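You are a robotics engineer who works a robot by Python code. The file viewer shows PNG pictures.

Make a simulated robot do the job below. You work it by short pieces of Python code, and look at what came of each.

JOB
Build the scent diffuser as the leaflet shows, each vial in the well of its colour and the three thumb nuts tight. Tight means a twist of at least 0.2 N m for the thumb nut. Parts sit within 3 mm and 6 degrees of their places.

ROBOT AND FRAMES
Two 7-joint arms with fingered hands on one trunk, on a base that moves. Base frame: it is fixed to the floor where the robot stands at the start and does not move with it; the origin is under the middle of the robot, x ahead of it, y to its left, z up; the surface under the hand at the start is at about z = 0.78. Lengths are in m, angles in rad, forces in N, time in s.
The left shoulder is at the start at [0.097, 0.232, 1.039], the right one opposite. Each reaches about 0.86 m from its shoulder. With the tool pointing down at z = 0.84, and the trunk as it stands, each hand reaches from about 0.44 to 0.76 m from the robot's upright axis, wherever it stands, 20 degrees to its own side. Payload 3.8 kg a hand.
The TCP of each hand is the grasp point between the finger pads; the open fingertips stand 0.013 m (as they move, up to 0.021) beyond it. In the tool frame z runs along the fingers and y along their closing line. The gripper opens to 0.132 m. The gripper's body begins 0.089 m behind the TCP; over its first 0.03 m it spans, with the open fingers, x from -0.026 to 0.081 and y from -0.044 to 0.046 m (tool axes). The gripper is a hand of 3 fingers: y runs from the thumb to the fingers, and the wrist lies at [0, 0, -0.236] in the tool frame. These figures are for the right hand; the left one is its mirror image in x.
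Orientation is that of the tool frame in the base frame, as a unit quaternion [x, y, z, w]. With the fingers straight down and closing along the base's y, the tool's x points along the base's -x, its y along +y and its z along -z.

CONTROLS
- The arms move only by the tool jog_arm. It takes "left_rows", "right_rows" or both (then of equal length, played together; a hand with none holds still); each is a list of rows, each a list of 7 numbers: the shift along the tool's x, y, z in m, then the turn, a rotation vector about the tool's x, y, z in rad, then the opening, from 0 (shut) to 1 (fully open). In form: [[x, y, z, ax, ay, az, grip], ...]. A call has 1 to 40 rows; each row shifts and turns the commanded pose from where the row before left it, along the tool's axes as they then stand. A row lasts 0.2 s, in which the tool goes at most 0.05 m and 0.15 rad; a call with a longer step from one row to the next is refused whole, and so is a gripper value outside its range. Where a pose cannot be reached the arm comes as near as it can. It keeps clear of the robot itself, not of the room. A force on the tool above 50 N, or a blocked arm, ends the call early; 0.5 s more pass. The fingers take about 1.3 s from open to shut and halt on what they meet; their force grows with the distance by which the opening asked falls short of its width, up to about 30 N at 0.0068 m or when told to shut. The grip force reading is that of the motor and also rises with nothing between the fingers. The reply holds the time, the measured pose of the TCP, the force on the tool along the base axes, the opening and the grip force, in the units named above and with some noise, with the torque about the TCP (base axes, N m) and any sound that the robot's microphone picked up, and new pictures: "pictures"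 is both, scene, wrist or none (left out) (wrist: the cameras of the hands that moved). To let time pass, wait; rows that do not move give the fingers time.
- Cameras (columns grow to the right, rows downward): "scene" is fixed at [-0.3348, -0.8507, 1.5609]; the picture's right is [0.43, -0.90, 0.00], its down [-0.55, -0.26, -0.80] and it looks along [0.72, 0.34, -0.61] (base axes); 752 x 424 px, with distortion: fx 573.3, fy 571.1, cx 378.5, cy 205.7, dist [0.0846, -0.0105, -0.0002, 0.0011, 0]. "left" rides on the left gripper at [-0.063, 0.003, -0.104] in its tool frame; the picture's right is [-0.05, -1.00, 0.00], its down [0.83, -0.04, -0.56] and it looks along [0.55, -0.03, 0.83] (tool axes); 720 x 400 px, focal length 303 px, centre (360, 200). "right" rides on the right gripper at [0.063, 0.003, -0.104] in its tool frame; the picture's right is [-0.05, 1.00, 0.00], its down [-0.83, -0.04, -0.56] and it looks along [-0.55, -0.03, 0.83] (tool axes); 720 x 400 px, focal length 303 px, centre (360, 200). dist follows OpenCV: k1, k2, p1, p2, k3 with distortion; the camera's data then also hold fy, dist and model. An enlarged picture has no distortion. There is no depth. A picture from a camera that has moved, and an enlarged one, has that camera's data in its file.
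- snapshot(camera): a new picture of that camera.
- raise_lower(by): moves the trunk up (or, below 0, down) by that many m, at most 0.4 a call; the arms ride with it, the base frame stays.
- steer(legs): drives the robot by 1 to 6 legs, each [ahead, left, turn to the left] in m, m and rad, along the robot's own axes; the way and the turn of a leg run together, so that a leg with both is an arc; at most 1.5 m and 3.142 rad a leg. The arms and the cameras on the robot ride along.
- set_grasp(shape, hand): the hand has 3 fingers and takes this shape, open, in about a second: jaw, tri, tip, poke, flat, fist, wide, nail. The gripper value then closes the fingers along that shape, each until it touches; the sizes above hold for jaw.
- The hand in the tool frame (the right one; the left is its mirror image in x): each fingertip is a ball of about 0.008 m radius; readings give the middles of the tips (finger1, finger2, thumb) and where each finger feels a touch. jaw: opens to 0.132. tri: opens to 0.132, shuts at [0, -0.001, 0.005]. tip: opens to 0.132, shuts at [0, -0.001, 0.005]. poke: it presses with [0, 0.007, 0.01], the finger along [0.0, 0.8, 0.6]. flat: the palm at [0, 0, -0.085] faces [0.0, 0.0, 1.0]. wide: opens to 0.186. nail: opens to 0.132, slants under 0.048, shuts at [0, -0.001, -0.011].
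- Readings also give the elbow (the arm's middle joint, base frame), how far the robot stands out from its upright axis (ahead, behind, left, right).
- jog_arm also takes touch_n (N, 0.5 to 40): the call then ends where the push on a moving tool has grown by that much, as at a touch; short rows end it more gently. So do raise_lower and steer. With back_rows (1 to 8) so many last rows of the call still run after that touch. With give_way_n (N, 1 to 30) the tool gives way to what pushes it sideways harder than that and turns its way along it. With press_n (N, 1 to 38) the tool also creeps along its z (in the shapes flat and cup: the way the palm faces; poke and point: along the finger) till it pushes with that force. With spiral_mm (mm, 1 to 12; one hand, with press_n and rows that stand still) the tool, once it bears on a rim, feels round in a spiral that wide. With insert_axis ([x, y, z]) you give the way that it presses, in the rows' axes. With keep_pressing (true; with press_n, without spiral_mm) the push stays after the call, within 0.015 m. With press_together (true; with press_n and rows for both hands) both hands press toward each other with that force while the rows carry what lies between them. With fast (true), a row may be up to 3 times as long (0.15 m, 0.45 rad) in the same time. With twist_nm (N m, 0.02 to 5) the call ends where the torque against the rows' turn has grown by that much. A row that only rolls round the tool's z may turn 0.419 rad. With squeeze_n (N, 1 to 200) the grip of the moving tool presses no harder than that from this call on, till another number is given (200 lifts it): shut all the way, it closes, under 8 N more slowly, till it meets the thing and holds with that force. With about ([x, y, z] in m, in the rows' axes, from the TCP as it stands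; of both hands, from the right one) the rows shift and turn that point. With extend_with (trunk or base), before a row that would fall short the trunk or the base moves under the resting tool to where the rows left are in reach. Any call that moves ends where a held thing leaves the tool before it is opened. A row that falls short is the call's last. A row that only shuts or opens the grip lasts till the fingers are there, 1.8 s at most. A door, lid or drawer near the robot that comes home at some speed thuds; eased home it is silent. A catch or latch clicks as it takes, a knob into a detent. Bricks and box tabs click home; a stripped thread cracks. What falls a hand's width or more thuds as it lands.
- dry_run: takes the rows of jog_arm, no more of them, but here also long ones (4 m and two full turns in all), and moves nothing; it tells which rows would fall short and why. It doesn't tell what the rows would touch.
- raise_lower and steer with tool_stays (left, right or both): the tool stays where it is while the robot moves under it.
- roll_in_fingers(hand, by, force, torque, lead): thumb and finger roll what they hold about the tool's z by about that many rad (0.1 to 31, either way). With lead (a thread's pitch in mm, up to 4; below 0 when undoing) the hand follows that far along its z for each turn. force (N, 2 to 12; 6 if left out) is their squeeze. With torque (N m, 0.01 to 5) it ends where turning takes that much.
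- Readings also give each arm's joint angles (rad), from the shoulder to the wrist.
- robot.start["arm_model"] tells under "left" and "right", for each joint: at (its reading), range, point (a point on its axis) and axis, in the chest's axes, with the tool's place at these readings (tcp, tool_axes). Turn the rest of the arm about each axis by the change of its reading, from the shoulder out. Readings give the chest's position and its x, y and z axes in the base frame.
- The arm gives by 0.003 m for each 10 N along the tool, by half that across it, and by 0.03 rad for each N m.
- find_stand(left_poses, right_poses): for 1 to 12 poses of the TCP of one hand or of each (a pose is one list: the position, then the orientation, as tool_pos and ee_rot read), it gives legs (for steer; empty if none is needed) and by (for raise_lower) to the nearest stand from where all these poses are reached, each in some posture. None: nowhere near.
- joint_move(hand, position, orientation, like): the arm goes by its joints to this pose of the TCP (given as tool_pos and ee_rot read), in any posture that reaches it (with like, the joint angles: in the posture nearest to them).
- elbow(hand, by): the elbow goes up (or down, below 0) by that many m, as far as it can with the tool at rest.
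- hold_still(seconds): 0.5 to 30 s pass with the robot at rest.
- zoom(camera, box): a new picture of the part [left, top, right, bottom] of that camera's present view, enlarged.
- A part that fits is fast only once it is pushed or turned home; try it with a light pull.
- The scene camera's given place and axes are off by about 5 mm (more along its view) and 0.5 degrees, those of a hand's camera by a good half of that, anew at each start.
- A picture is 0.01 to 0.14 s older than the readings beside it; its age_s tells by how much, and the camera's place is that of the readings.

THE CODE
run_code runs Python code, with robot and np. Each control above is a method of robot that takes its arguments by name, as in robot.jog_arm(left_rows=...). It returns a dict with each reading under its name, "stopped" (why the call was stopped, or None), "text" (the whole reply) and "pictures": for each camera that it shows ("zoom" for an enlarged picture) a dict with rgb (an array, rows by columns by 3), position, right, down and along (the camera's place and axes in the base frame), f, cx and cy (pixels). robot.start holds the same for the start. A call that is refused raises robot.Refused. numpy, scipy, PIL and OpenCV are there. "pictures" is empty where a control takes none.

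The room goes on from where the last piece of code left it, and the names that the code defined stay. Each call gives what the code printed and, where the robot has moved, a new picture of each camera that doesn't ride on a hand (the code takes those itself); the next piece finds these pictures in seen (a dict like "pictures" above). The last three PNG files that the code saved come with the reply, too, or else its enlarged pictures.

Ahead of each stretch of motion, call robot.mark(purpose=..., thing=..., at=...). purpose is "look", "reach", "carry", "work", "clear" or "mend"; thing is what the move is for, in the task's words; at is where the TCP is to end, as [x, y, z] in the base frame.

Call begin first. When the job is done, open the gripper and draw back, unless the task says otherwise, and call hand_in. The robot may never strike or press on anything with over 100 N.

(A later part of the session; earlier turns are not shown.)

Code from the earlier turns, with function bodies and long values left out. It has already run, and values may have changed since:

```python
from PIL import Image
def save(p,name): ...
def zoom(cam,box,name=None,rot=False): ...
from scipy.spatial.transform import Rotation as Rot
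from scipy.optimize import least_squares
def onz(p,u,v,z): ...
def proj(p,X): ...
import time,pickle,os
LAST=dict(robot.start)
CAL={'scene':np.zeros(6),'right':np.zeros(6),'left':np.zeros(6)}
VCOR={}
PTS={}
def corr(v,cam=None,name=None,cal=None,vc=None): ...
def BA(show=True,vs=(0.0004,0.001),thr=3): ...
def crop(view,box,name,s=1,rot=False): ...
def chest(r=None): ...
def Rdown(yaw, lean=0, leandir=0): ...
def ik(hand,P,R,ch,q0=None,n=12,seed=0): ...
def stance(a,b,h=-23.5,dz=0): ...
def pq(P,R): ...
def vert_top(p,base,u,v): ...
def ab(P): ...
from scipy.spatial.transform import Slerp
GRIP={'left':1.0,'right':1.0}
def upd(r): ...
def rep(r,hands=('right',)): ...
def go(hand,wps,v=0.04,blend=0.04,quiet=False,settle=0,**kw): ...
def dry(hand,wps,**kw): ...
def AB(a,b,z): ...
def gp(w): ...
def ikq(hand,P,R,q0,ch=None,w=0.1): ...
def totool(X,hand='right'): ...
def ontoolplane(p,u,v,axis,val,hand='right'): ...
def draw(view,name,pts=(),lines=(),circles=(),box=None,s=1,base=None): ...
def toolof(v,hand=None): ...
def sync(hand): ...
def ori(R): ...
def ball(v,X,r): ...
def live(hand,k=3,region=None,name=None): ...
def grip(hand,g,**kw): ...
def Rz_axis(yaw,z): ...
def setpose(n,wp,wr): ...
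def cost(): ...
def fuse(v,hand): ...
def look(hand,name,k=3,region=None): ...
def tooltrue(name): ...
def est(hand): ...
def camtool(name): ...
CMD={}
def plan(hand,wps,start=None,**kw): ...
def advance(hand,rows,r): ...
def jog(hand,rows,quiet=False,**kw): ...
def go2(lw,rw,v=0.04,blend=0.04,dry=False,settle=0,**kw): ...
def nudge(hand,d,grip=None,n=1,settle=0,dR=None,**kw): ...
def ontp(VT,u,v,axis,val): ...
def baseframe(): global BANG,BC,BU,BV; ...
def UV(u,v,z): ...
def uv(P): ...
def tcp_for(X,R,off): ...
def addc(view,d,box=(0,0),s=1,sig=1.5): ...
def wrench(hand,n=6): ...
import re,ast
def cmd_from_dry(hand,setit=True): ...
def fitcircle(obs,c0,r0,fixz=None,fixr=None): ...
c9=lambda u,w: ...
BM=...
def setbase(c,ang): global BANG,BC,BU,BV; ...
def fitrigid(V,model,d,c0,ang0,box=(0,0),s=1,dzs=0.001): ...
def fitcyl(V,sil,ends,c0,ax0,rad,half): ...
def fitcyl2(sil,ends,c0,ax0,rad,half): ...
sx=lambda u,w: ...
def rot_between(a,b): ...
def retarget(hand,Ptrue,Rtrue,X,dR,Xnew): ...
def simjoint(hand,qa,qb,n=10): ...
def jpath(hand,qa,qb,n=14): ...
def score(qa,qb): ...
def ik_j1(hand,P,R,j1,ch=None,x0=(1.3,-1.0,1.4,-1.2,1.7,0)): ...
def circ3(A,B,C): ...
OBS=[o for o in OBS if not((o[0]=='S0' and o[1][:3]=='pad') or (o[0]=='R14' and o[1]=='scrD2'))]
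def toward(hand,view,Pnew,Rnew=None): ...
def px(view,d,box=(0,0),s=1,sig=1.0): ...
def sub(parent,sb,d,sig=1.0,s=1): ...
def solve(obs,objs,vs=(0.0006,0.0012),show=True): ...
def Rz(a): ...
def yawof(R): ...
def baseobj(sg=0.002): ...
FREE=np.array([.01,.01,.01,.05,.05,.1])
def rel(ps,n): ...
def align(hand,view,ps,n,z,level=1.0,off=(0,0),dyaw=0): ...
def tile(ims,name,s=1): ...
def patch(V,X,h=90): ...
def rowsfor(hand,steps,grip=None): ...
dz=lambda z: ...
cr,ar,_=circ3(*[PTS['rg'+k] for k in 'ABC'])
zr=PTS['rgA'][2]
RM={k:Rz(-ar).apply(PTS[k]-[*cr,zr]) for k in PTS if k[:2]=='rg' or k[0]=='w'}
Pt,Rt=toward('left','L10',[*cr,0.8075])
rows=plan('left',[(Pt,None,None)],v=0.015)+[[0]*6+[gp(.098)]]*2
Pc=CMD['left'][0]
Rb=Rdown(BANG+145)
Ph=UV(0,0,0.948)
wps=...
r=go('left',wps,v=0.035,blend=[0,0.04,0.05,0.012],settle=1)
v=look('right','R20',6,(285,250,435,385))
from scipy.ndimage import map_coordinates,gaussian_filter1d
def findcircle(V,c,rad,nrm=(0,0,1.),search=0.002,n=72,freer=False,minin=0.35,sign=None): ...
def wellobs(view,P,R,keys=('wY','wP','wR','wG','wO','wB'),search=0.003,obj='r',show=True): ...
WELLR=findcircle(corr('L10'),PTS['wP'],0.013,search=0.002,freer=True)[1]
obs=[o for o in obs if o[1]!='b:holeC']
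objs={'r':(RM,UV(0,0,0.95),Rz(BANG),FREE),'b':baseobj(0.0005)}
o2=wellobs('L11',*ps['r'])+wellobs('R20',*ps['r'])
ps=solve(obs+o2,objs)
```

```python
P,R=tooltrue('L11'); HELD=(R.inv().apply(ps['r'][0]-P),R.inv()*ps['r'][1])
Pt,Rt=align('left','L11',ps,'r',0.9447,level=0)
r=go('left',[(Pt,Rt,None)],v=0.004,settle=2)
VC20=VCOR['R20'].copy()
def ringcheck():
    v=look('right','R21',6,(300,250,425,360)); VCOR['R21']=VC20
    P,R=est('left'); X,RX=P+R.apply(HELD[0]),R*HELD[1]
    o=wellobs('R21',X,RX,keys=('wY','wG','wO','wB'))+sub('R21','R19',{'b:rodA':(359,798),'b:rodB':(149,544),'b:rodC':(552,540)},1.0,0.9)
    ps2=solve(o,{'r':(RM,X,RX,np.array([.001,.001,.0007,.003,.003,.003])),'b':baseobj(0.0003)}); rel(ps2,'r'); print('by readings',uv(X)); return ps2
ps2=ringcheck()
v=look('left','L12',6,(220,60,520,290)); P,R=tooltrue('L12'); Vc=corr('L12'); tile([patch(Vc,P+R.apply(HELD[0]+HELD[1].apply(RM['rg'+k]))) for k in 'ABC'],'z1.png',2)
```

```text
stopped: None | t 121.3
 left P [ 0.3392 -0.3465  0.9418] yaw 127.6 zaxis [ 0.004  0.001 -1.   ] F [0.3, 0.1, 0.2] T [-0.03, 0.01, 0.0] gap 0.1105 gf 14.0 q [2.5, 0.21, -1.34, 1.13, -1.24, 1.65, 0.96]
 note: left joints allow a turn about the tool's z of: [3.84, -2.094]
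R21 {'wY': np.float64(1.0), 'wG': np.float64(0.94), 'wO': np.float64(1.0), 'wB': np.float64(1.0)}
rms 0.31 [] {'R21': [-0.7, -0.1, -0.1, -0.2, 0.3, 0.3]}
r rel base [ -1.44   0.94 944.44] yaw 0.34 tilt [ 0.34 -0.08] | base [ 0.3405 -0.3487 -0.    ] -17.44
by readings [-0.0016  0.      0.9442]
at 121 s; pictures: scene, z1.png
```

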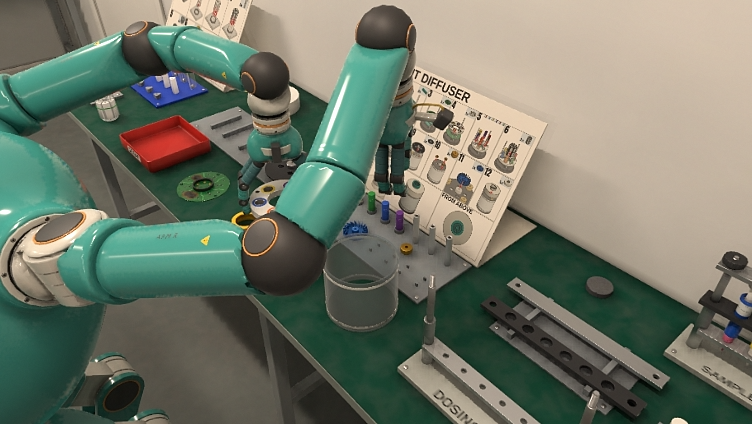

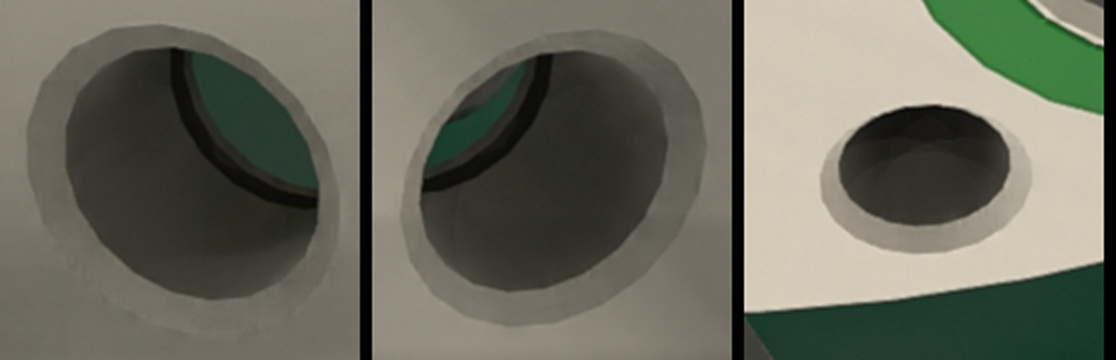

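```python
def drytips(hand,row):
    t=robot.dry_run(**{hand+'_rows':[[*map(float,row),GRIP[hand]]]})['text']
    return np.array(ast.literal_eval(re.search(hand+r' fingertips[^:]*: (\[\[.*?\]\])',t).group(1))),('every row is in reach' in t)
def cmd_sync(hand,setit=True,L=0.085,show=True):
    rng=np.random.default_rng(3); D=[];X=[]
    for d in [np.zeros(3)]+[s*L*e*rng.uniform(.8,1.1)+rng.normal(0,.004,3) for e in np.eye(3) for s in(1,-1,1,-1)]:
        tips,ok=drytips(hand,[*d,0,0,0])
        if ok: D.append(d); X.append(tips.mean(0))
    D=np.array(D);X=np.array(X); R,rs=Rot.align_vectors(X-X.mean(0),D-D.mean(0))
    tip=np.mean(LAST[hand+'_fingertips'],0); P=(X-R.apply(D+tip)).mean(0)
    if show: print('cmd',P,ori(R),'n',len(D),'res %.2f'%(1000*rs/np.sqrt(len(D))),'| was',CMD[hand][0],ori(CMD[hand][1]))
    if setit: CMD[hand]=(P,R)
    return P,R
t=time.time(); cmd_sync('left'); cmd_sync('right'); print(time.time()-t)
for h in('left','right'): P,R=est(h); print(h,P,ori(R))
```

```text
cmd [ 0.3394 -0.3465  0.9436] yaw 127.35 z [ 0.0043  0.0029 -1.    ] n 13 res 0.37 | was [ 0.3385 -0.346   0.9434] yaw 127.37 z [-0.  0. -1.]
cmd [ 0.3402 -0.573   1.0601] yaw 189.97 z [ 0.1722 -0.0289 -0.9846] n 13 res 0.24 | was [ 0.3397 -0.573   1.06  ] yaw 190.28 z [ 0.171  -0.0302 -0.9848]
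2.8092329502105713
left [ 0.3388 -0.347   0.9422] yaw 127.52 z [ 0.0047  0.0007 -1.    ]
right [ 0.3407 -0.5726  1.0599] yaw 189.94 z [ 0.1734 -0.0291 -0.9844]
at 121 s; pictures: scene
```

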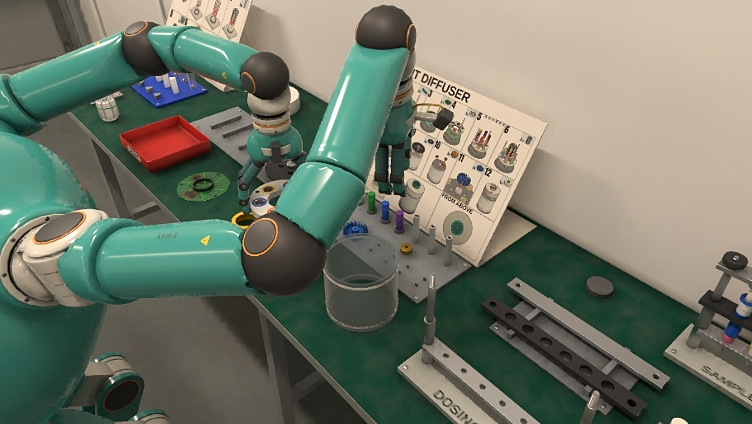

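```python
r=nudge('left',0.0012*BU-0.0008*BV,dR=np.array([0,0,np.radians(-0.2)]),settle=1,quiet=True)
ps2=ringcheck()
```

```text
R21 {'wY': np.float64(1.0), 'wG': np.float64(0.94), 'wO': np.float64(1.0), 'wB': np.float64(1.0)}
rms 0.39 [] {'R21': [-0.7, -0.2, 0.1, -0.0, 0.4, 0.3]}
r rel base [  0.24  -0.43 945.44] yaw -0.14 tilt [ 0.32 -0.01] | base [ 0.3405 -0.3486  0.    ] -17.44
by readings [ 0.0002 -0.0002  0.9466]
at 122 s; pictures: scene, 776_zoom.png, 777_zoom.png, 778_zoom.png
```

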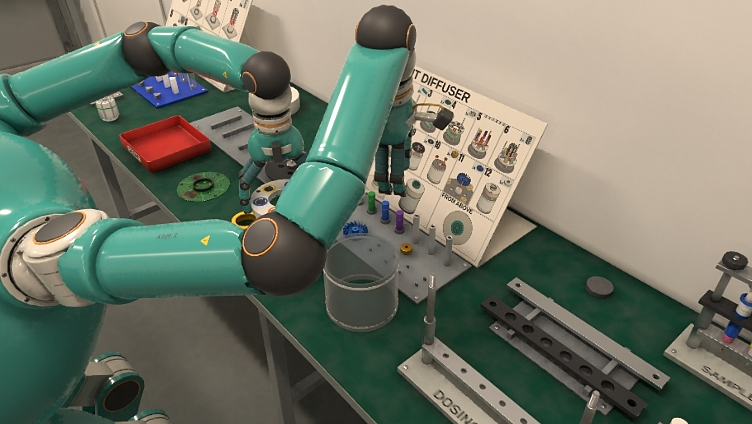

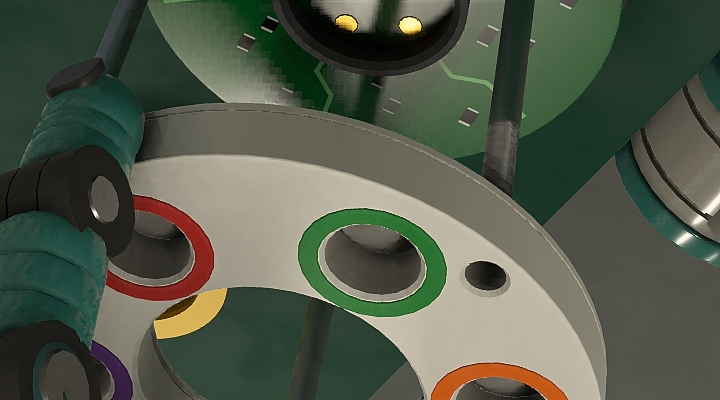

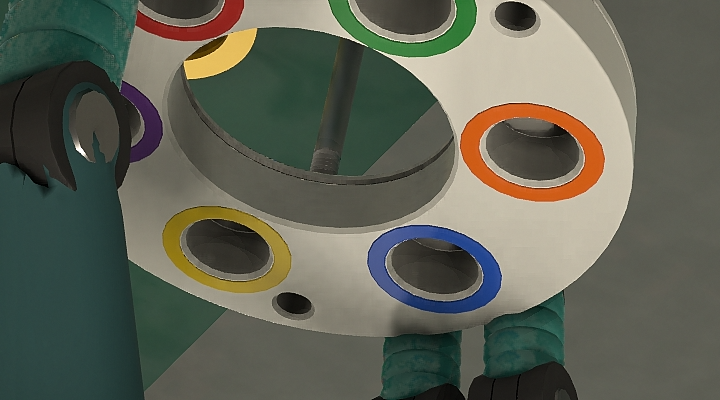

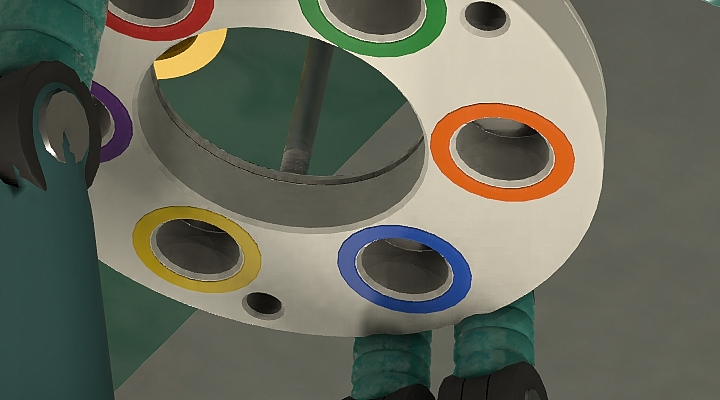

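```python
def blank(): Image.new('RGB',(8,8)).save('z0.png')
rows=rowsfor('left',[dz(-0.002),dz(-0.003),dz(-0.004)]+[dz(-0.005)]*18+[dz(-0.003)]*4)
r=jog('left',rows,touch_n=4); print(r['left_fingertips'],r.get('left_touch'))
P,R=est('left'); print(uv(P+R.apply(HELD[0])))
v=look('right','R22',4,(280,180,440,340)); crop('R22',[0,0,640,640],'z2.png',1.2)
```

```text
stopped: stopped in row 25 (left hand): the force on the tool changed by as much as was asked; the commanded pose now lies on the row's line, as far along as the tool got | t 127.8
 left P [ 0.3401 -0.347   0.8386] yaw 127.1 zaxis [ 0.002  0.001 -1.   ] F [0.4, -0.1, -1.1] T [0.02, -0.01, 0.0] gap 0.1104 gf 13.8 q [2.35, 0.19, -1.44, 1.24, -1.35, 1.49, 1.01]
 note: left joints allow a turn about the tool's z of: [4.014, -2.094] / stopped in row 25 (left hand): the force on the tool changed by as much as was asked; the commanded pose now lies on the row's line, as far along as the tool got
[[-0.0124, 0.0614, 0.0047], [0.0117, 0.0621, 0.0061], [0.0002, -0.0662, 0.0035]] [[-0.0097, 0.0572, 0.0047], [0.0106, 0.0558, 0.0061], [0.0002, -0.0594, 0.001]]
[-0.0008  0.0005  0.8404]
at 128 s; pictures: scene, z2.png
```

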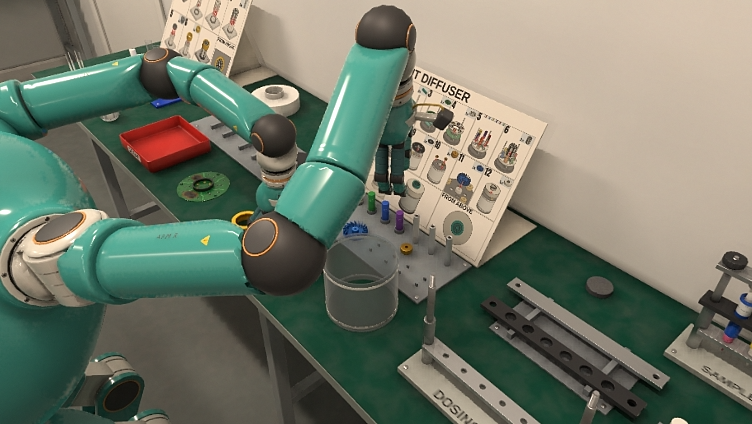

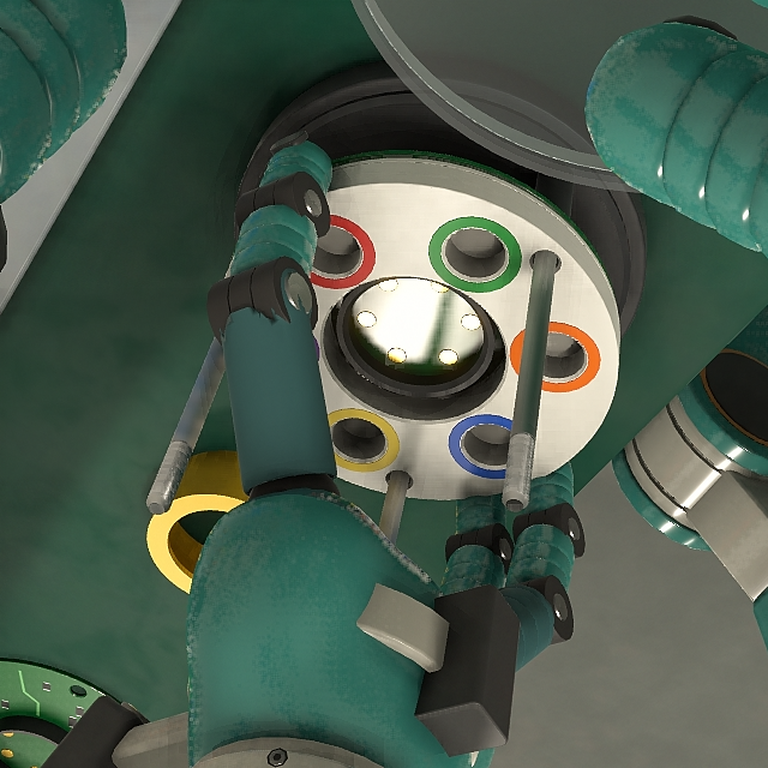

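```python
S1=corr('S1'); cg=onz(S1,221,388,0.781); print('cage',cg,ab(cg),vert_top(S1,cg,197,300))
cmd_sync('left'); Pc=CMD['left'][0]
robot.mark(purpose='clear',thing='well ring',at=[float(Pc[0]),float(Pc[1]),0.97])
r=grip('left',1.0,quiet=True)
robot.mark(purpose='reach',thing='wick cage',at=[float(cg[0]),float(cg[1]),0.85])
wps=[(np.array([Pc[0],Pc[1],0.98]),None,None),(AB(0.48,0.25,0.98),Rdown(124),0.8),(np.array([cg[0],cg[1],0.94]),Rdown(120),0.62)]
r=go('left',wps,v=0.045,blend=[0.025,0.1])
robot.mark(purpose='reach',thing='orange vial',at=(PTS['orange']).tolist())
r=upd(robot.set_grasp(shape='tip',hand='right')); GRIP['right']=1.0; print(r['right_fingertips'],r['right_finger_gap'])
v=look('left','L13'); crop('L13',[400,0,1760,900],'z1.png',0.9)
v=look('right','R23'); crop('R23',[0,0,2160,1200],'z2.png',0.6)
```

```text
cage [0.6423 0.4161 0.781 ] [0.4232 0.6377] [0.6442 0.4146 0.848 ]
cmd [ 0.3402 -0.3471  0.8374] yaw 127.09 z [ 0.0043  0.0027 -1.    ] n 13 res 0.30 | was [ 0.3397 -0.3469  0.8384] yaw 126.98 z [ 0.0037  0.0009 -1.    ]
stopped: None | t 134.5
 left P [0.6432 0.4151 0.9371] yaw 119.9 zaxis [ 0.001 -0.004 -1.   ] F [0.4, 0.1, -0.6] T [-0.02, 0.03, 0.0] gap 0.0813 gf 0.0 q [1.82, 2.01, -1.23, 1.32, -1.29, 1.71, -0.86]
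 note: left joints allow a turn about the tool's z of: [2.094, -3.84]
[[0.0116, 0.073, 0.0058], [-0.0116, 0.0727, 0.0062], [-0.0002, -0.0743, 0.0047]] 0.1315
at 135 s; pictures: scene, z1.png, z2.png
```

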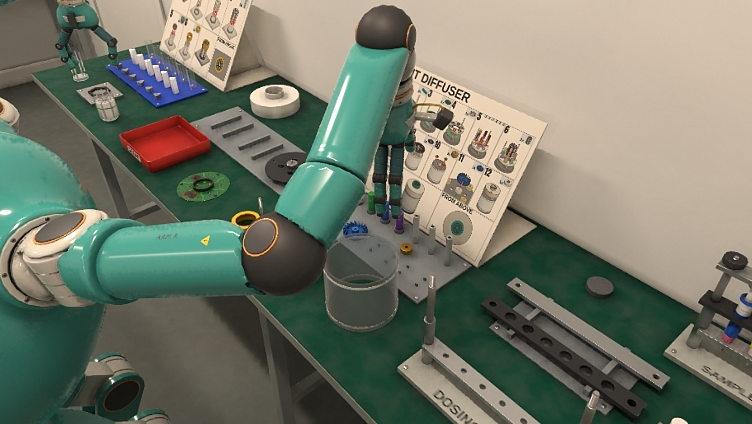

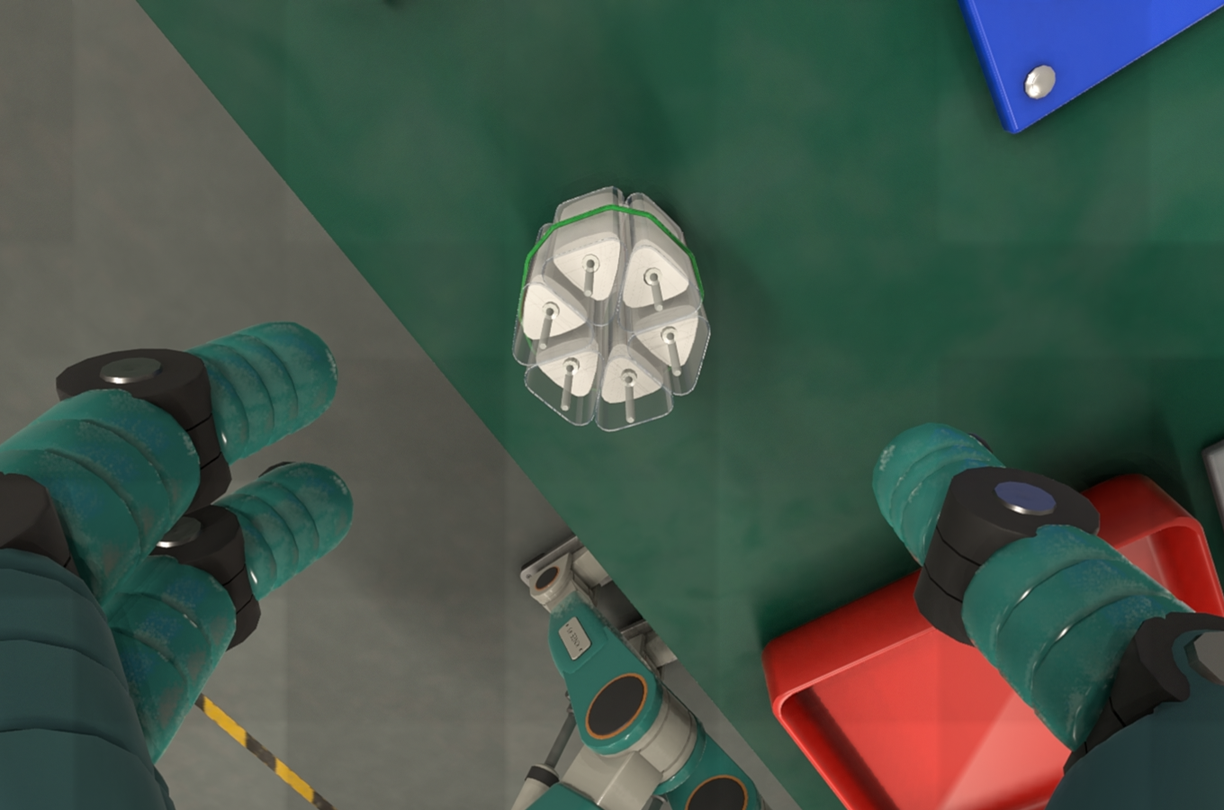

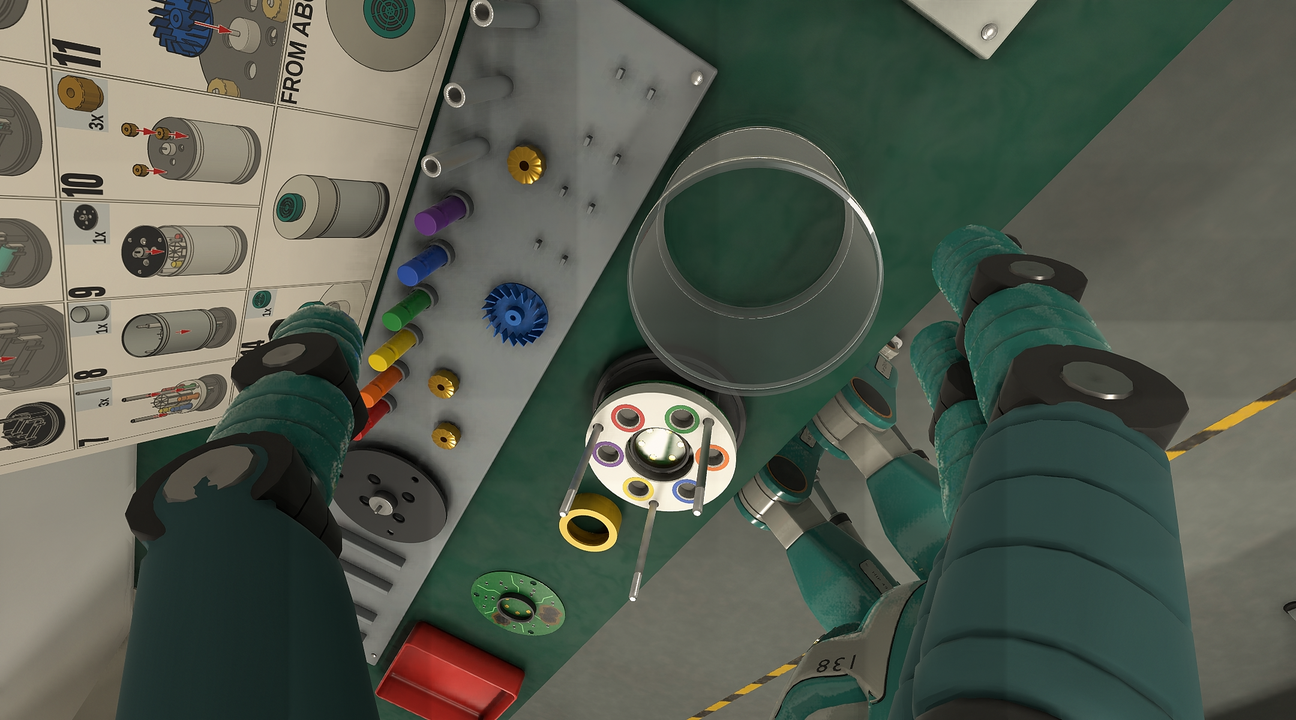

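```python
def handcaps(w=0.0):
    # capsules (a,b,r) in the right tool frame, w = extra half opening over an 18 mm grip
    C=[]
    for x in(-.012,.012):
        p=[(x,.0165+w,.004),(x,.0328+w,-.0098),(x,.0453+.7*w,-.0408),(x,.033,-.088)]
        C+=[(p[0],p[1],.009),(p[1],p[2],.010),(p[2],p[2],.012),(p[2],p[3],.0105)]
    p=[(0,-.0155-w,.003),(0,-.0242-w,-.0168),(0,-.0442-.7*w,-.0428),(0,-.03,-.088)]
    C+=[(p[0],p[1],.0095),(p[1],p[1],.013),(p[1],p[2],.011),(p[2],p[2],.015),(p[2],p[3],.013)]
    C+=[((0,-.022,-.112),(0,.022,-.112),.028),((.068,.004,-.114),(.03,.003,-.125),.017)]
    return C
def cappts(w,mirror=False):
    X=[];Rr=[]
    for a,b,r_ in handcaps(w):
        for t in np.linspace(0,1,7): X.append(np.array(a)*(1-t)+np.array(b)*t); Rr.append(r_)
    X=np.array(X); 
    if mirror: X[:,0]*=-1
    return X,np.array(Rr)
def clearance(P,R,cyls,w=0.0,mirror=False):
    X,Rr=cappts(w,mirror); W=P+R.apply(X); best=1
    for (cx,cy,top,rad) in cyls:
        dh=np.linalg.norm(W[:,:2]-[cx,cy],axis=1)-rad; dv=W[:,2]-top
        d=np.where(dv<=0,dh,np.hypot(np.maximum(dh,0),dv))-Rr; best=min(best,d.min())
    return best
WK=dict(orange='wO',blue='wB',yellow='wY',purple='wP',red='wR',green='wG')
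rods=[(*UV(*BM['rod'+k])[:2],0.9293,0.003) for k in 'ABC']
def wellxy(col): return UV(*RM[WK[col]][:2],0)
for order in(['orange','blue','yellow','purple','red','green'],['green','yellow','red','purple','orange','blue']):
    placed=[]
    for col in order:
        out=[]
        for yaw in range(60,340,10):
            R=Rdown(yaw); P=wellxy(col)+[0,0,0.8735]-R.apply([0,.003,0]); out.append('%d:%.0f'%(yaw,1000*min(clearance(P,R,rods+placed,w) for w in(-.004,.001))))
        print(col,' '.join(out)); placed.append((*wellxy(col)[:2],0.8765,0.008))
    print()
blank()
```

```text
orange 60:7 70:3 80:-2 90:-7 100:-11 110:-11 120:-6 130:-1 140:3 150:8 160:12 170:16 180:15 190:13 200:10 210:8 220:6 230:3 240:-1 250:-6 260:-11 270:-9 280:-4 290:-4 300:-10 310:-11 320:-6 330:-1
blue 60:-12 70:-8 80:-4 90:1 100:5 110:7 120:9 130:11 140:14 150:16 160:14 170:10 180:6 190:1 200:-4 210:-8 220:-13 230:-9 240:-4 250:-1 260:-2 270:-4 280:-4 290:-2 300:2 310:6 320:9 330:8
yellow 60:-3 70:-5 80:-7 90:-9 100:-12 110:-9 120:-6 130:-3 140:-0 150:-4 160:-7 170:-10 180:-11 190:-9 200:-7 210:-5 220:-4 230:-2 240:2 250:6 260:5 270:2 280:-1 290:-5 300:-8 310:-11 320:-12 330:-10
purple 60:6 70:2 80:-2 90:-6 100:-10 110:-14 120:-12 130:-7 140:-3 150:-4 160:-4 170:-2 180:2 190:6 200:6 210:3 220:1 230:-1 240:-3 250:-7 260:-10 270:-10 280:-6 290:-2 300:-5 310:-9 320:-11 330:-8
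red 60:-11 70:-8 80:-5 90:-4 100:-4 110:-2 120:2 130:6 140:9 150:10 160:6 170:1 180:-1 190:-5 200:-9 210:-13 220:-13 230:-8 240:-4 250:-0 260:1 270:3 280:6 290:9 300:6 310:4 320:1 330:-0
green 60:2 70:6 80:4 90:-0 100:-3 110:-4 120:-6 130:-8 140:-10 150:-11 160:-9 170:-5 180:-2 190:-1 200:-4 210:-8 220:-10 230:-11 240:-8 250:-7 260:-4 270:-2 280:1 290:4 300:2 310:1 320:1 330:-2

green 60:3 70:6 80:4 90:2 100:-1 110:-3 120:-6 130:-8 140:-10 150:-11 160:-9 170:-5 180:-2 190:-1 200:-4 210:-8 220:-10 230:-11 240:-8 250:-7 260:-4 270:-2 280:1 290:4 300:6 310:4 320:1 330:-2
yellow 60:-3 70:-5 80:-7 90:-9 100:-12 110:-9 120:-6 130:-3 140:-0 150:-4 160:-7 170:-10 180:-11 190:-9 200:-7 210:-5 220:-2 230:0 240:3 250:6 260:5 270:2 280:-1 290:-5 300:-8 310:-11 320:-12 330:-10
red 60:-11 70:-8 80:-5 90:-2 100:0 110:2 120:4 130:7 140:4 150:-0 160:-3 170:-4 180:-3 190:-5 200:-9 210:-13 220:-13 230:-8 240:-4 250:-0 260:4 270:7 280:11 290:9 300:6 310:4 320:1 330:-0
purple 60:2 70:1 80:-2 90:-6 100:-10 110:-14 120:-12 130:-7 140:-3 150:-4 160:-4 170:-2 180:2 190:6 200:4 210:-0 220:-3 230:-4 240:-3 250:-7 260:-10 270:-10 280:-6 290:-2 300:-5 310:-9 320:-11 330:-8
orange 60:7 70:3 80:-2 90:-7 100:-11 110:-11 120:-6 130:-1 140:1 150:3 160:6 170:9 180:13 190:13 200:10 210:8 220:6 230:3 240:-1 250:-6 260:-11 270:-9 280:-4 290:-4 300:-10 310:-11 320:-6 330:-4
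blue 60:-12 70:-8 80:-4 90:1 100:5 110:7 120:9 130:11 140:14 150:11 160:7 170:4 180:2 190:1 200:-4 210:-8 220:-13 230:-9 240:-4 250:-1 260:-2 270:-4 280:-4 290:-2 300:2 310:6 320:4 330:-0
at 135 s; pictures: z0.png
```

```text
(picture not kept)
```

```python
cmd_sync('right',show=False)
YAW=dict(orange=172,blue=150,yellow=253,purple=195,red=147,green=72)
Rv=Rdown(160); Pv=PTS['orange']-Rv.apply([0,.003,-.003])
wps=[(Pv+[0,0,0.12],Rv,gp(.03)),(Pv+[0,0,0.022],None,gp(.024),0.02)]
dry('right',wps,blend=0.08)
r=go('right',wps,v=0.04,blend=0.08,settle=1,squeeze_n=200); print(r['right_fingertips'])
v=look('right','R24',4,(200,0,560,400)); P,R=tooltrue('R24'); print(P,CMD['right'][0],ori(R))
draw('R24','z1.png',pts=[PTS[k] for k in('orange','red','yellow','nut1','nut2','tpR','tpB','tpL')],s=0.7)
```

```text
16 every row is in reach
right fingertips at the last pose, as now bent (base frame): [[0.518, -0.327, 0.848], [0.527, -0.305, 0.848], [0.661, -0.367, 0.849]]
stopped: None | t 139.2
 right P [ 0.5915 -0.34    0.855 ] yaw 160.0 zaxis [-0.001  0.004 -1.   ] F [1.0, -0.2, 0.7] T [0.04, -0.03, 0.0] gap 0.024 gf 0.0 q [2.15, 0.65, -1.32, 0.91, -1.49, 1.65, 0.68]
 note: right joints allow a turn about the tool's z of: [2.269, -3.665]
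[[0.0122, 0.0201, 0.0052], [-0.0123, 0.0203, 0.004], [0.0003, -0.0206, 0.0039]]
[ 0.5919 -0.3392  0.8551] [ 0.5909 -0.3411  0.8537] yaw 160.05 z [-0.002   0.0043 -1.    ]
at 139 s; pictures: scene, z1.png
```

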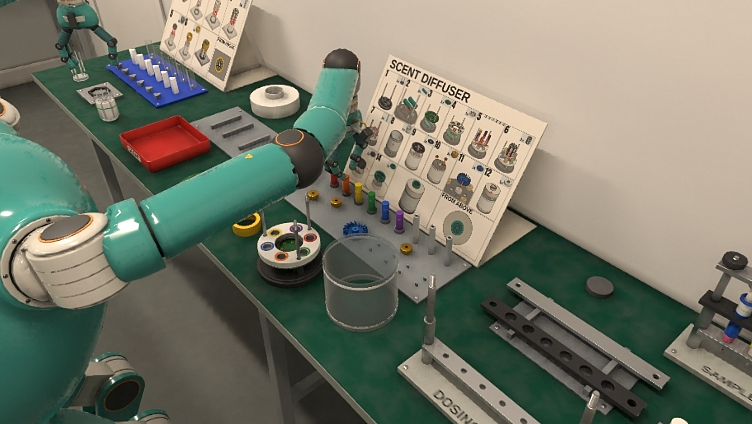

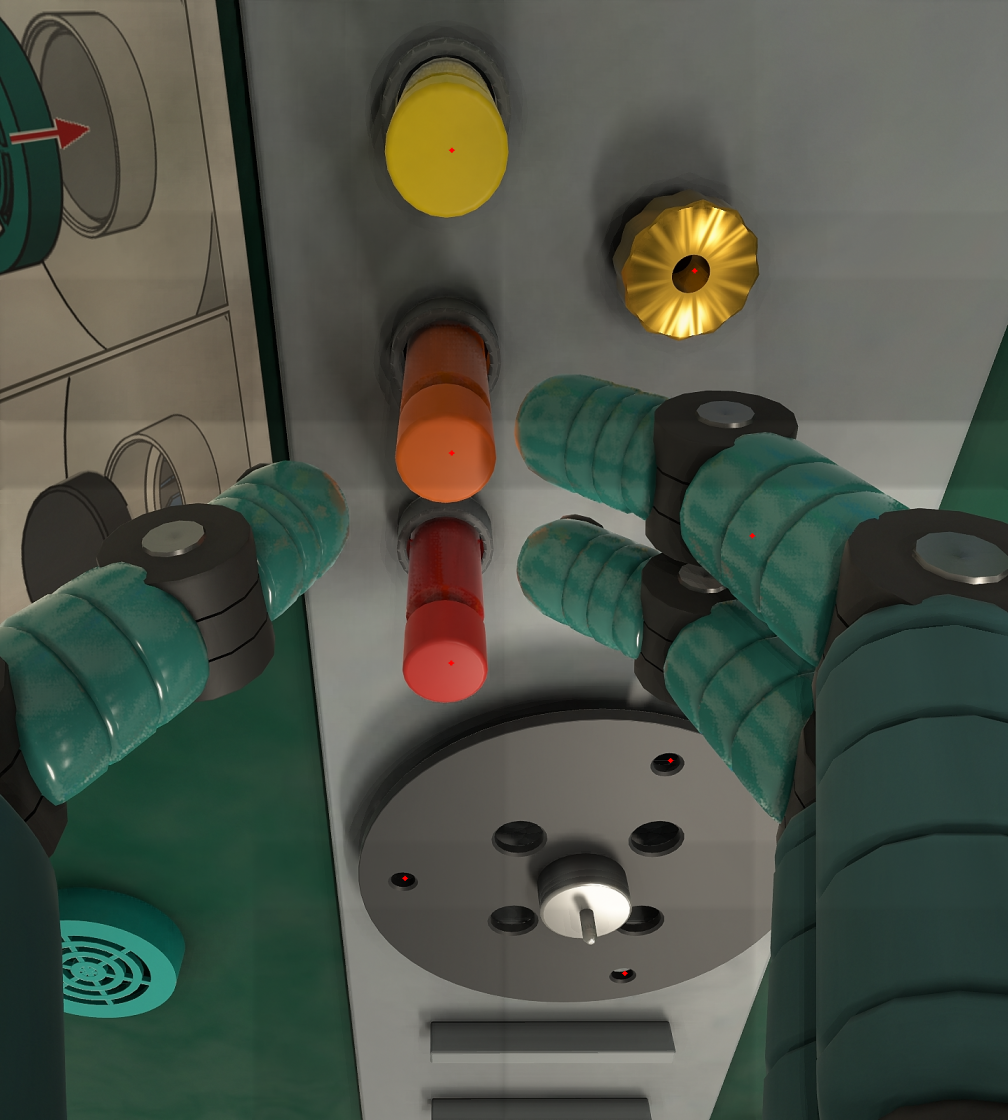

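```python
addc('R24',dict(nut2=(691,274),tpR=(667,764),tpB=(403,881),tpL=(623,975),yellow=(447,152),orange=(446,457),red=(445,668)),(0,0),0.7,1.5)
```

```text
at 139 s; pictures: none, as the robot has not moved
```

```python
OBS=[o for o in OBS if o[1] in PTS or o[0]!='R24']
BA(show=False,vs=(0.0005,0.001)); print(VCOR['R24']*1000,CAL['right']*1000,[PTS[k] for k in('orange','tpB','tpL','tpR')])
P,R=tooltrue('R24'); print(P-CMD['right'][0])
Pv=PTS['orange']-Rv.apply([0,.003,-.003])
rows=plan('right',[(Pv,None,gp(.021))],v=0.008)+[[0]*6+[gp(.0055)]]*2
r=jog('right',rows); print(r['right_fingertips'],r.get('right_touch'))
v=look('right','R25',6,(300,90,420,260)); P,R=tooltrue('R25'); print(P-CMD['right'][0])
draw('R25','z1.png',circles=[(PTS['orange'],.008),(PTS['orange']-[0,0,.048],.008)],s=0.8)
```

```text
[-0.4503 -0.0875 -0.3584 -0.2221  0.2533  0.1735] [ 3.1265 -1.413   3.1071  3.0526 -1.7363  5.3454] [array([ 0.5885, -0.3399,  0.8343]), array([ 0.6606, -0.2036,  0.8016]), array([ 0.616 , -0.1307,  0.8015]), array([ 0.5772, -0.2206,  0.8016])]
[0.0005 0.0017 0.001 ]
stopped: None | t 141.6
 right P [ 0.5919 -0.3401  0.8316] yaw 160.0 zaxis [-0.001  0.004 -1.   ] F [0.2, 1.0, 1.3] T [-0.03, 0.0, -0.02] gap 0.0066 gf 8.4 q [2.12, 0.65, -1.33, 0.92, -1.51, 1.61, 0.68]
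 note: right joints allow a turn about the tool's z of: [2.269, -3.665]
[[0.012, 0.011, 0.0055], [-0.0115, 0.0097, 0.0051], [-0.0001, -0.0111, 0.0039]] [[0.0069, 0.0065, 0.005], [-0.0056, 0.0068, 0.0054], [0.0015, -0.0051, 0.0042]]
[0.0009 0.0011 0.0005]
at 142 s; pictures: scene, z1.png
```

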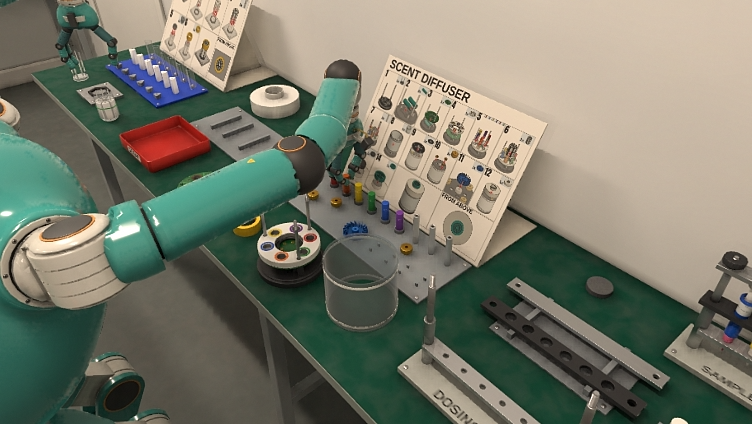

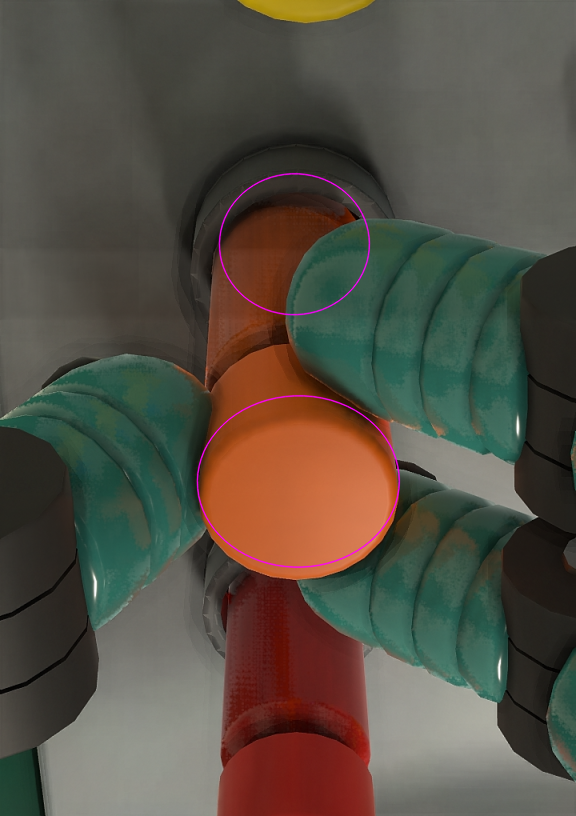

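```python
VOFF=np.array([0.0,0.002,0.0])
def carry_vial(col):
    Pc,Rc=CMD['right']; Rw=Rdown(YAW[col]); Ph=wellxy(col)+[0,0,0.8915]-Rw.apply(VOFF)
    robot.mark(purpose='carry',thing=col+' vial',at=[float(Ph[0]),float(Ph[1]),0.874])
    mid=Pc*0.55+Ph*0.45; mid[2]=0.99; Rm=Slerp([0,1],Rot.concatenate([Rc,Rw]))(0.55)
    wps=[(Pc+[0,0,0.014],None,None,0.01),(Pc+[0,0,0.10],None,None),(mid,Rm,None),(np.array([Ph[0],Ph[1],0.992]),Rw,None),(Ph+[0,0,0.012],None,None,0.025),(Ph,None,None,0.005)]
    r=go('right',wps,v=0.04,blend=[0,0.06,0.04,0.02,0],settle=1); print(r['right_fingertips'],r.get('right_touch'))
carry_vial('orange')
v=look('right','R26',4,(200,0,560,330)); P,R=tooltrue('R26'); print(P-CMD['right'][0])
draw('R26','z1.png',circles=[(wellxy(c_)+[0,0,.8404],.013) for c_ in WK],s=0.85)
```

```text
stopped: None | t 145.6
 right P [ 0.3012 -0.358   0.8918] yaw 171.9 zaxis [-0.005  0.003 -1.   ] F [1.1, 0.2, -0.5] T [0.05, -0.01, -0.01] gap 0.0068 gf 8.2 q [2.11, 1.51, -1.24, 2.26, -1.25, 1.59, 0.99]
 note: right joints allow a turn about the tool's z of: [1.92, -4.014]
[[0.012, 0.011, 0.0055], [-0.0115, 0.0097, 0.0051], [-0.0002, -0.0125, 0.0042]] [[0.0064, 0.0066, 0.0053], [-0.0059, 0.0067, 0.0049], [0.001, -0.0055, 0.0036]]
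[-0.0012  0.0005  0.0009]
at 146 s; pictures: scene, z1.png
```

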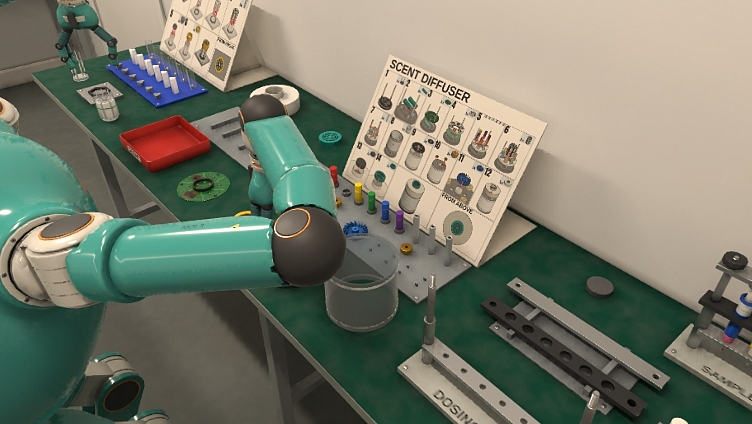

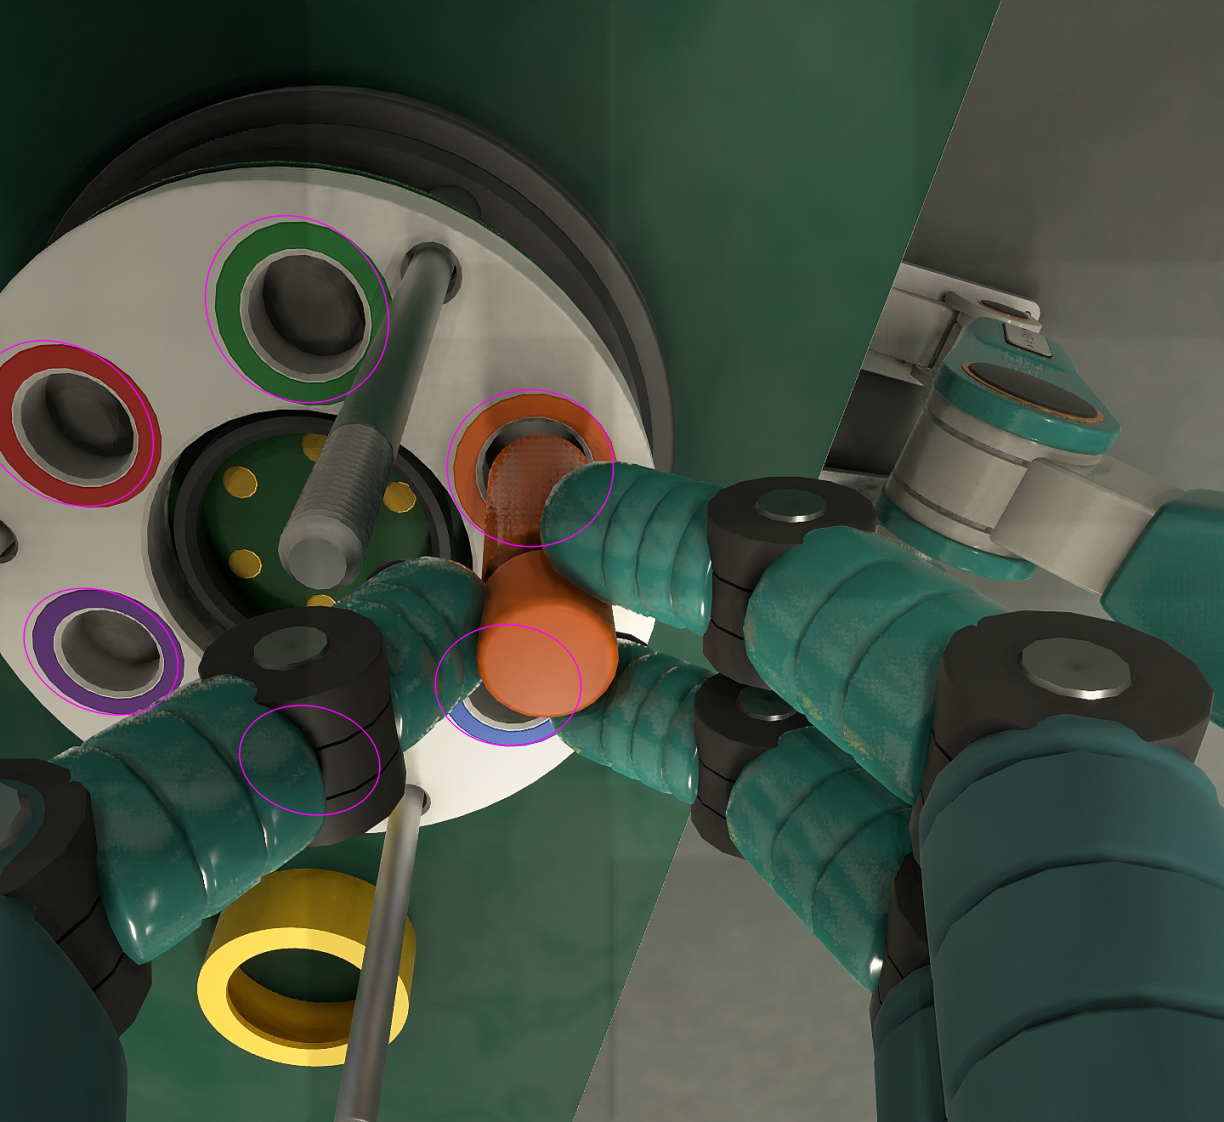

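```python
RING=[UV(0,0,0.8404),Rz(BANG)]
def ringpose(view,show=True,keys=('wY','wP','wR','wG','wO','wB')):
    V=corr(view); o=wellobs(view,*RING,keys=keys,search=0.003,show=show)
    d={k[2:]:(u,w) for _,k,u,w,s in o}; M={k:RM[k]+[0,0,RING[0][2]] for k in RM}
    ks=list(d); U=np.array([d[k] for k in ks]); Mm=np.array([M[k] for k in ks]); sg=np.array([x[4] for x in o])[:,None]
    def res(x): return np.concatenate([((proj(V,Rot.from_euler('z',x[3]).apply(Mm)+x[:3])-U)/sg).ravel(),[x[2]/0.0008,(x[3]-np.radians(yawof(RING[1])))/0.01]])
    s=least_squares(res,[*RING[0][:2],0,np.radians(yawof(RING[1]))],x_scale=[1e-3]*3+[1e-2],loss='soft_l1',f_scale=1.5)
    if show: print('ring in view',((s.x[:2]-RING[0][:2])*1000).round(2),'dz %.2f'%(s.x[2]*1000),'yaw %.2f'%np.degrees(s.x[3]),np.abs(s.fun[:-2]).max().round(1))
    return np.array([s.x[0],s.x[1],RING[0][2]+s.x[2]]),Rz(np.degrees(s.x[3]))
X,RX=ringpose('R26'); V=corr('R26'); P,R=tooltrue('R26')
for zt in(-0.002,-0.004,-0.006):
    f=findcircle(V,P+R.apply([0,0.002,zt]),0.008,search=0.0025,freer=True); print(zt,R.inv().apply(f[0]-P),f[1:])
for L in(0.044,0.046,0.048):
    f=findcircle(V,P+R.apply([0,0.002,L]),0.008,search=0.002,minin=0.2); print(L,f and (R.inv().apply(f[0]-P),f[1:],uv(f[0])))
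print(uv(X+RX.apply(RM['wO'])))
draw('R26','z1.png',circles=[(P+R.apply([0,.002,-.004]),.008),(P+R.apply([0,.002,.045]),.008),(X+RX.apply(RM['wO']),.0087)],box=(480,420,800,880),s=2)
```

```text
R26 {'wP': np.float64(0.89), 'wR': np.float64(0.78), 'wG': np.float64(0.78), 'wO': np.float64(0.62), 'wB': np.float64(0.46)}
ring in view [-0.61  0.99] dz -1.03 yaw -17.54 0.3
-0.002 [-0.0003  0.0029 -0.002 ] (np.float64(0.008025607893451659), np.float64(0.7083333333333334))
-0.004 [ 0.001  0.003 -0.004] (np.float64(0.007866493032830192), np.float64(0.7083333333333334))
-0.006 [ 0.0032  0.0012 -0.006 ] (np.float64(0.009682577438811128), np.float64(0.5))
0.044 (array([0.0012, 0.0022, 0.044 ]), (0.008, np.float64(0.5555555555555556)), array([-0.0371, -0.0216,  0.8484]))
0.046 (array([0.0006, 0.0021, 0.046 ]), (0.008, np.float64(0.5694444444444444)), array([-0.0371, -0.0209,  0.8464]))
0.048 (array([-0.0001,  0.002 ,  0.048 ]), (0.008, np.float64(0.5833333333333334)), array([-0.0372, -0.0202,  0.8444]))
[-0.0364 -0.0196  0.8394]
at 146 s; pictures: z1.png
```

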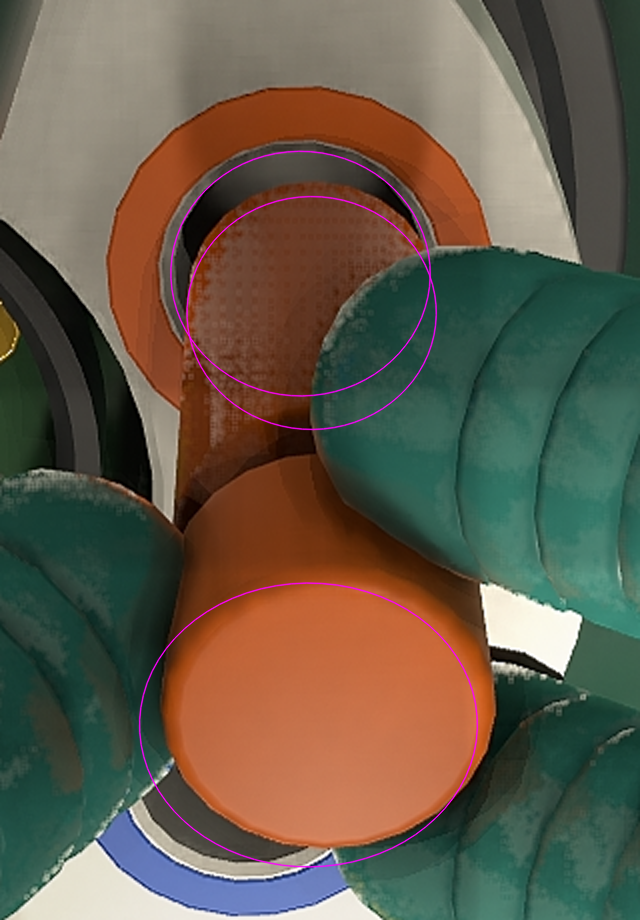

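```python
def vial_measure(col,view):
    X,RX=ringpose(view); V=corr(view); P,R=tooltrue(view)
    ft=findcircle(V,P+R.apply([0,0.0025,-0.002]),0.008,search=0.002,minin=0.3); top=R.inv().apply(ft[0]-P)
    fb=findcircle(V,P+R.apply([0,0.002,0.047]),0.008,search=0.0025,minin=0.2); bot=R.inv().apply(fb[0]-P)
    W=X+RX.apply(RM[WK[col]]); d=W-fb[0]
    print('top',top,round(ft[2],2),'foot',bot,round(fb[2],2),'to well',(d*1000).round(2))
    u,w=proj(V,fb[0])[0].astype(int); draw(V,'z1.png',circles=[(ft[0],.008),(fb[0],.008),(W,.0087)],box=(u-150,w-130,u+150,w+320),s=1.2)
    return d
def vial_insert(d):
    rows=rowsfor('right',[np.array([d[0],d[1],-0.001]),dz(-0.001),dz(-0.002)]+[dz(-0.003)]*2+[dz(-0.004)]*2+[dz(-0.002)]*3)
    z0=CMD['right'][0][2]; r=jog('right',rows,touch_n=3); P,R=est('right'); print('TCP z',P[2],r.get('right_touch')); return r
d=vial_measure('orange','R26'); r=vial_insert(d)
p=zoom('right',[280,90,460,270]); save(p,'z2.png')
```

```text
R26 {'wP': np.float64(0.89), 'wR': np.float64(0.78), 'wG': np.float64(0.78), 'wO': np.float64(0.62), 'wB': np.float64(0.46)}
ring in view [-0.61  0.99] dz -1.03 yaw -17.54 0.3
top [-0.0003  0.0029 -0.002 ] 0.72 foot [0.0002 0.0021 0.047 ] 0.53 to well [ 0.93  0.63 -6.03]
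stopped: stopped in row 9 (right hand): the force on the tool changed by as much as was asked; the commanded pose now lies on the row's line, as far along as the tool got | t 147.9
 right P [ 0.3033 -0.3558  0.8742] yaw 171.9 zaxis [-0.006  0.    -1.   ] F [-0.5, -0.7, 1.6] T [-0.03, 0.03, 0.01] gap 0.0068 gf 4.9 q [2.07, 1.5, -1.25, 2.28, -1.29, 1.56, 1.0]
 note: right joints allow a turn about the tool's z of: [1.92, -4.014] / stopped in row 9 (right hand): the force on the tool changed by as much as was asked; the commanded pose now lies on the row's line, as far along as the tool got
TCP z 0.8748991942494676 [[0.0071, 0.008, 0.0048], [-0.0062, 0.0066, 0.0047], [0.0004, -0.0047, 0.0041]]
at 148 s; pictures: scene, z1.png, z2.png
```

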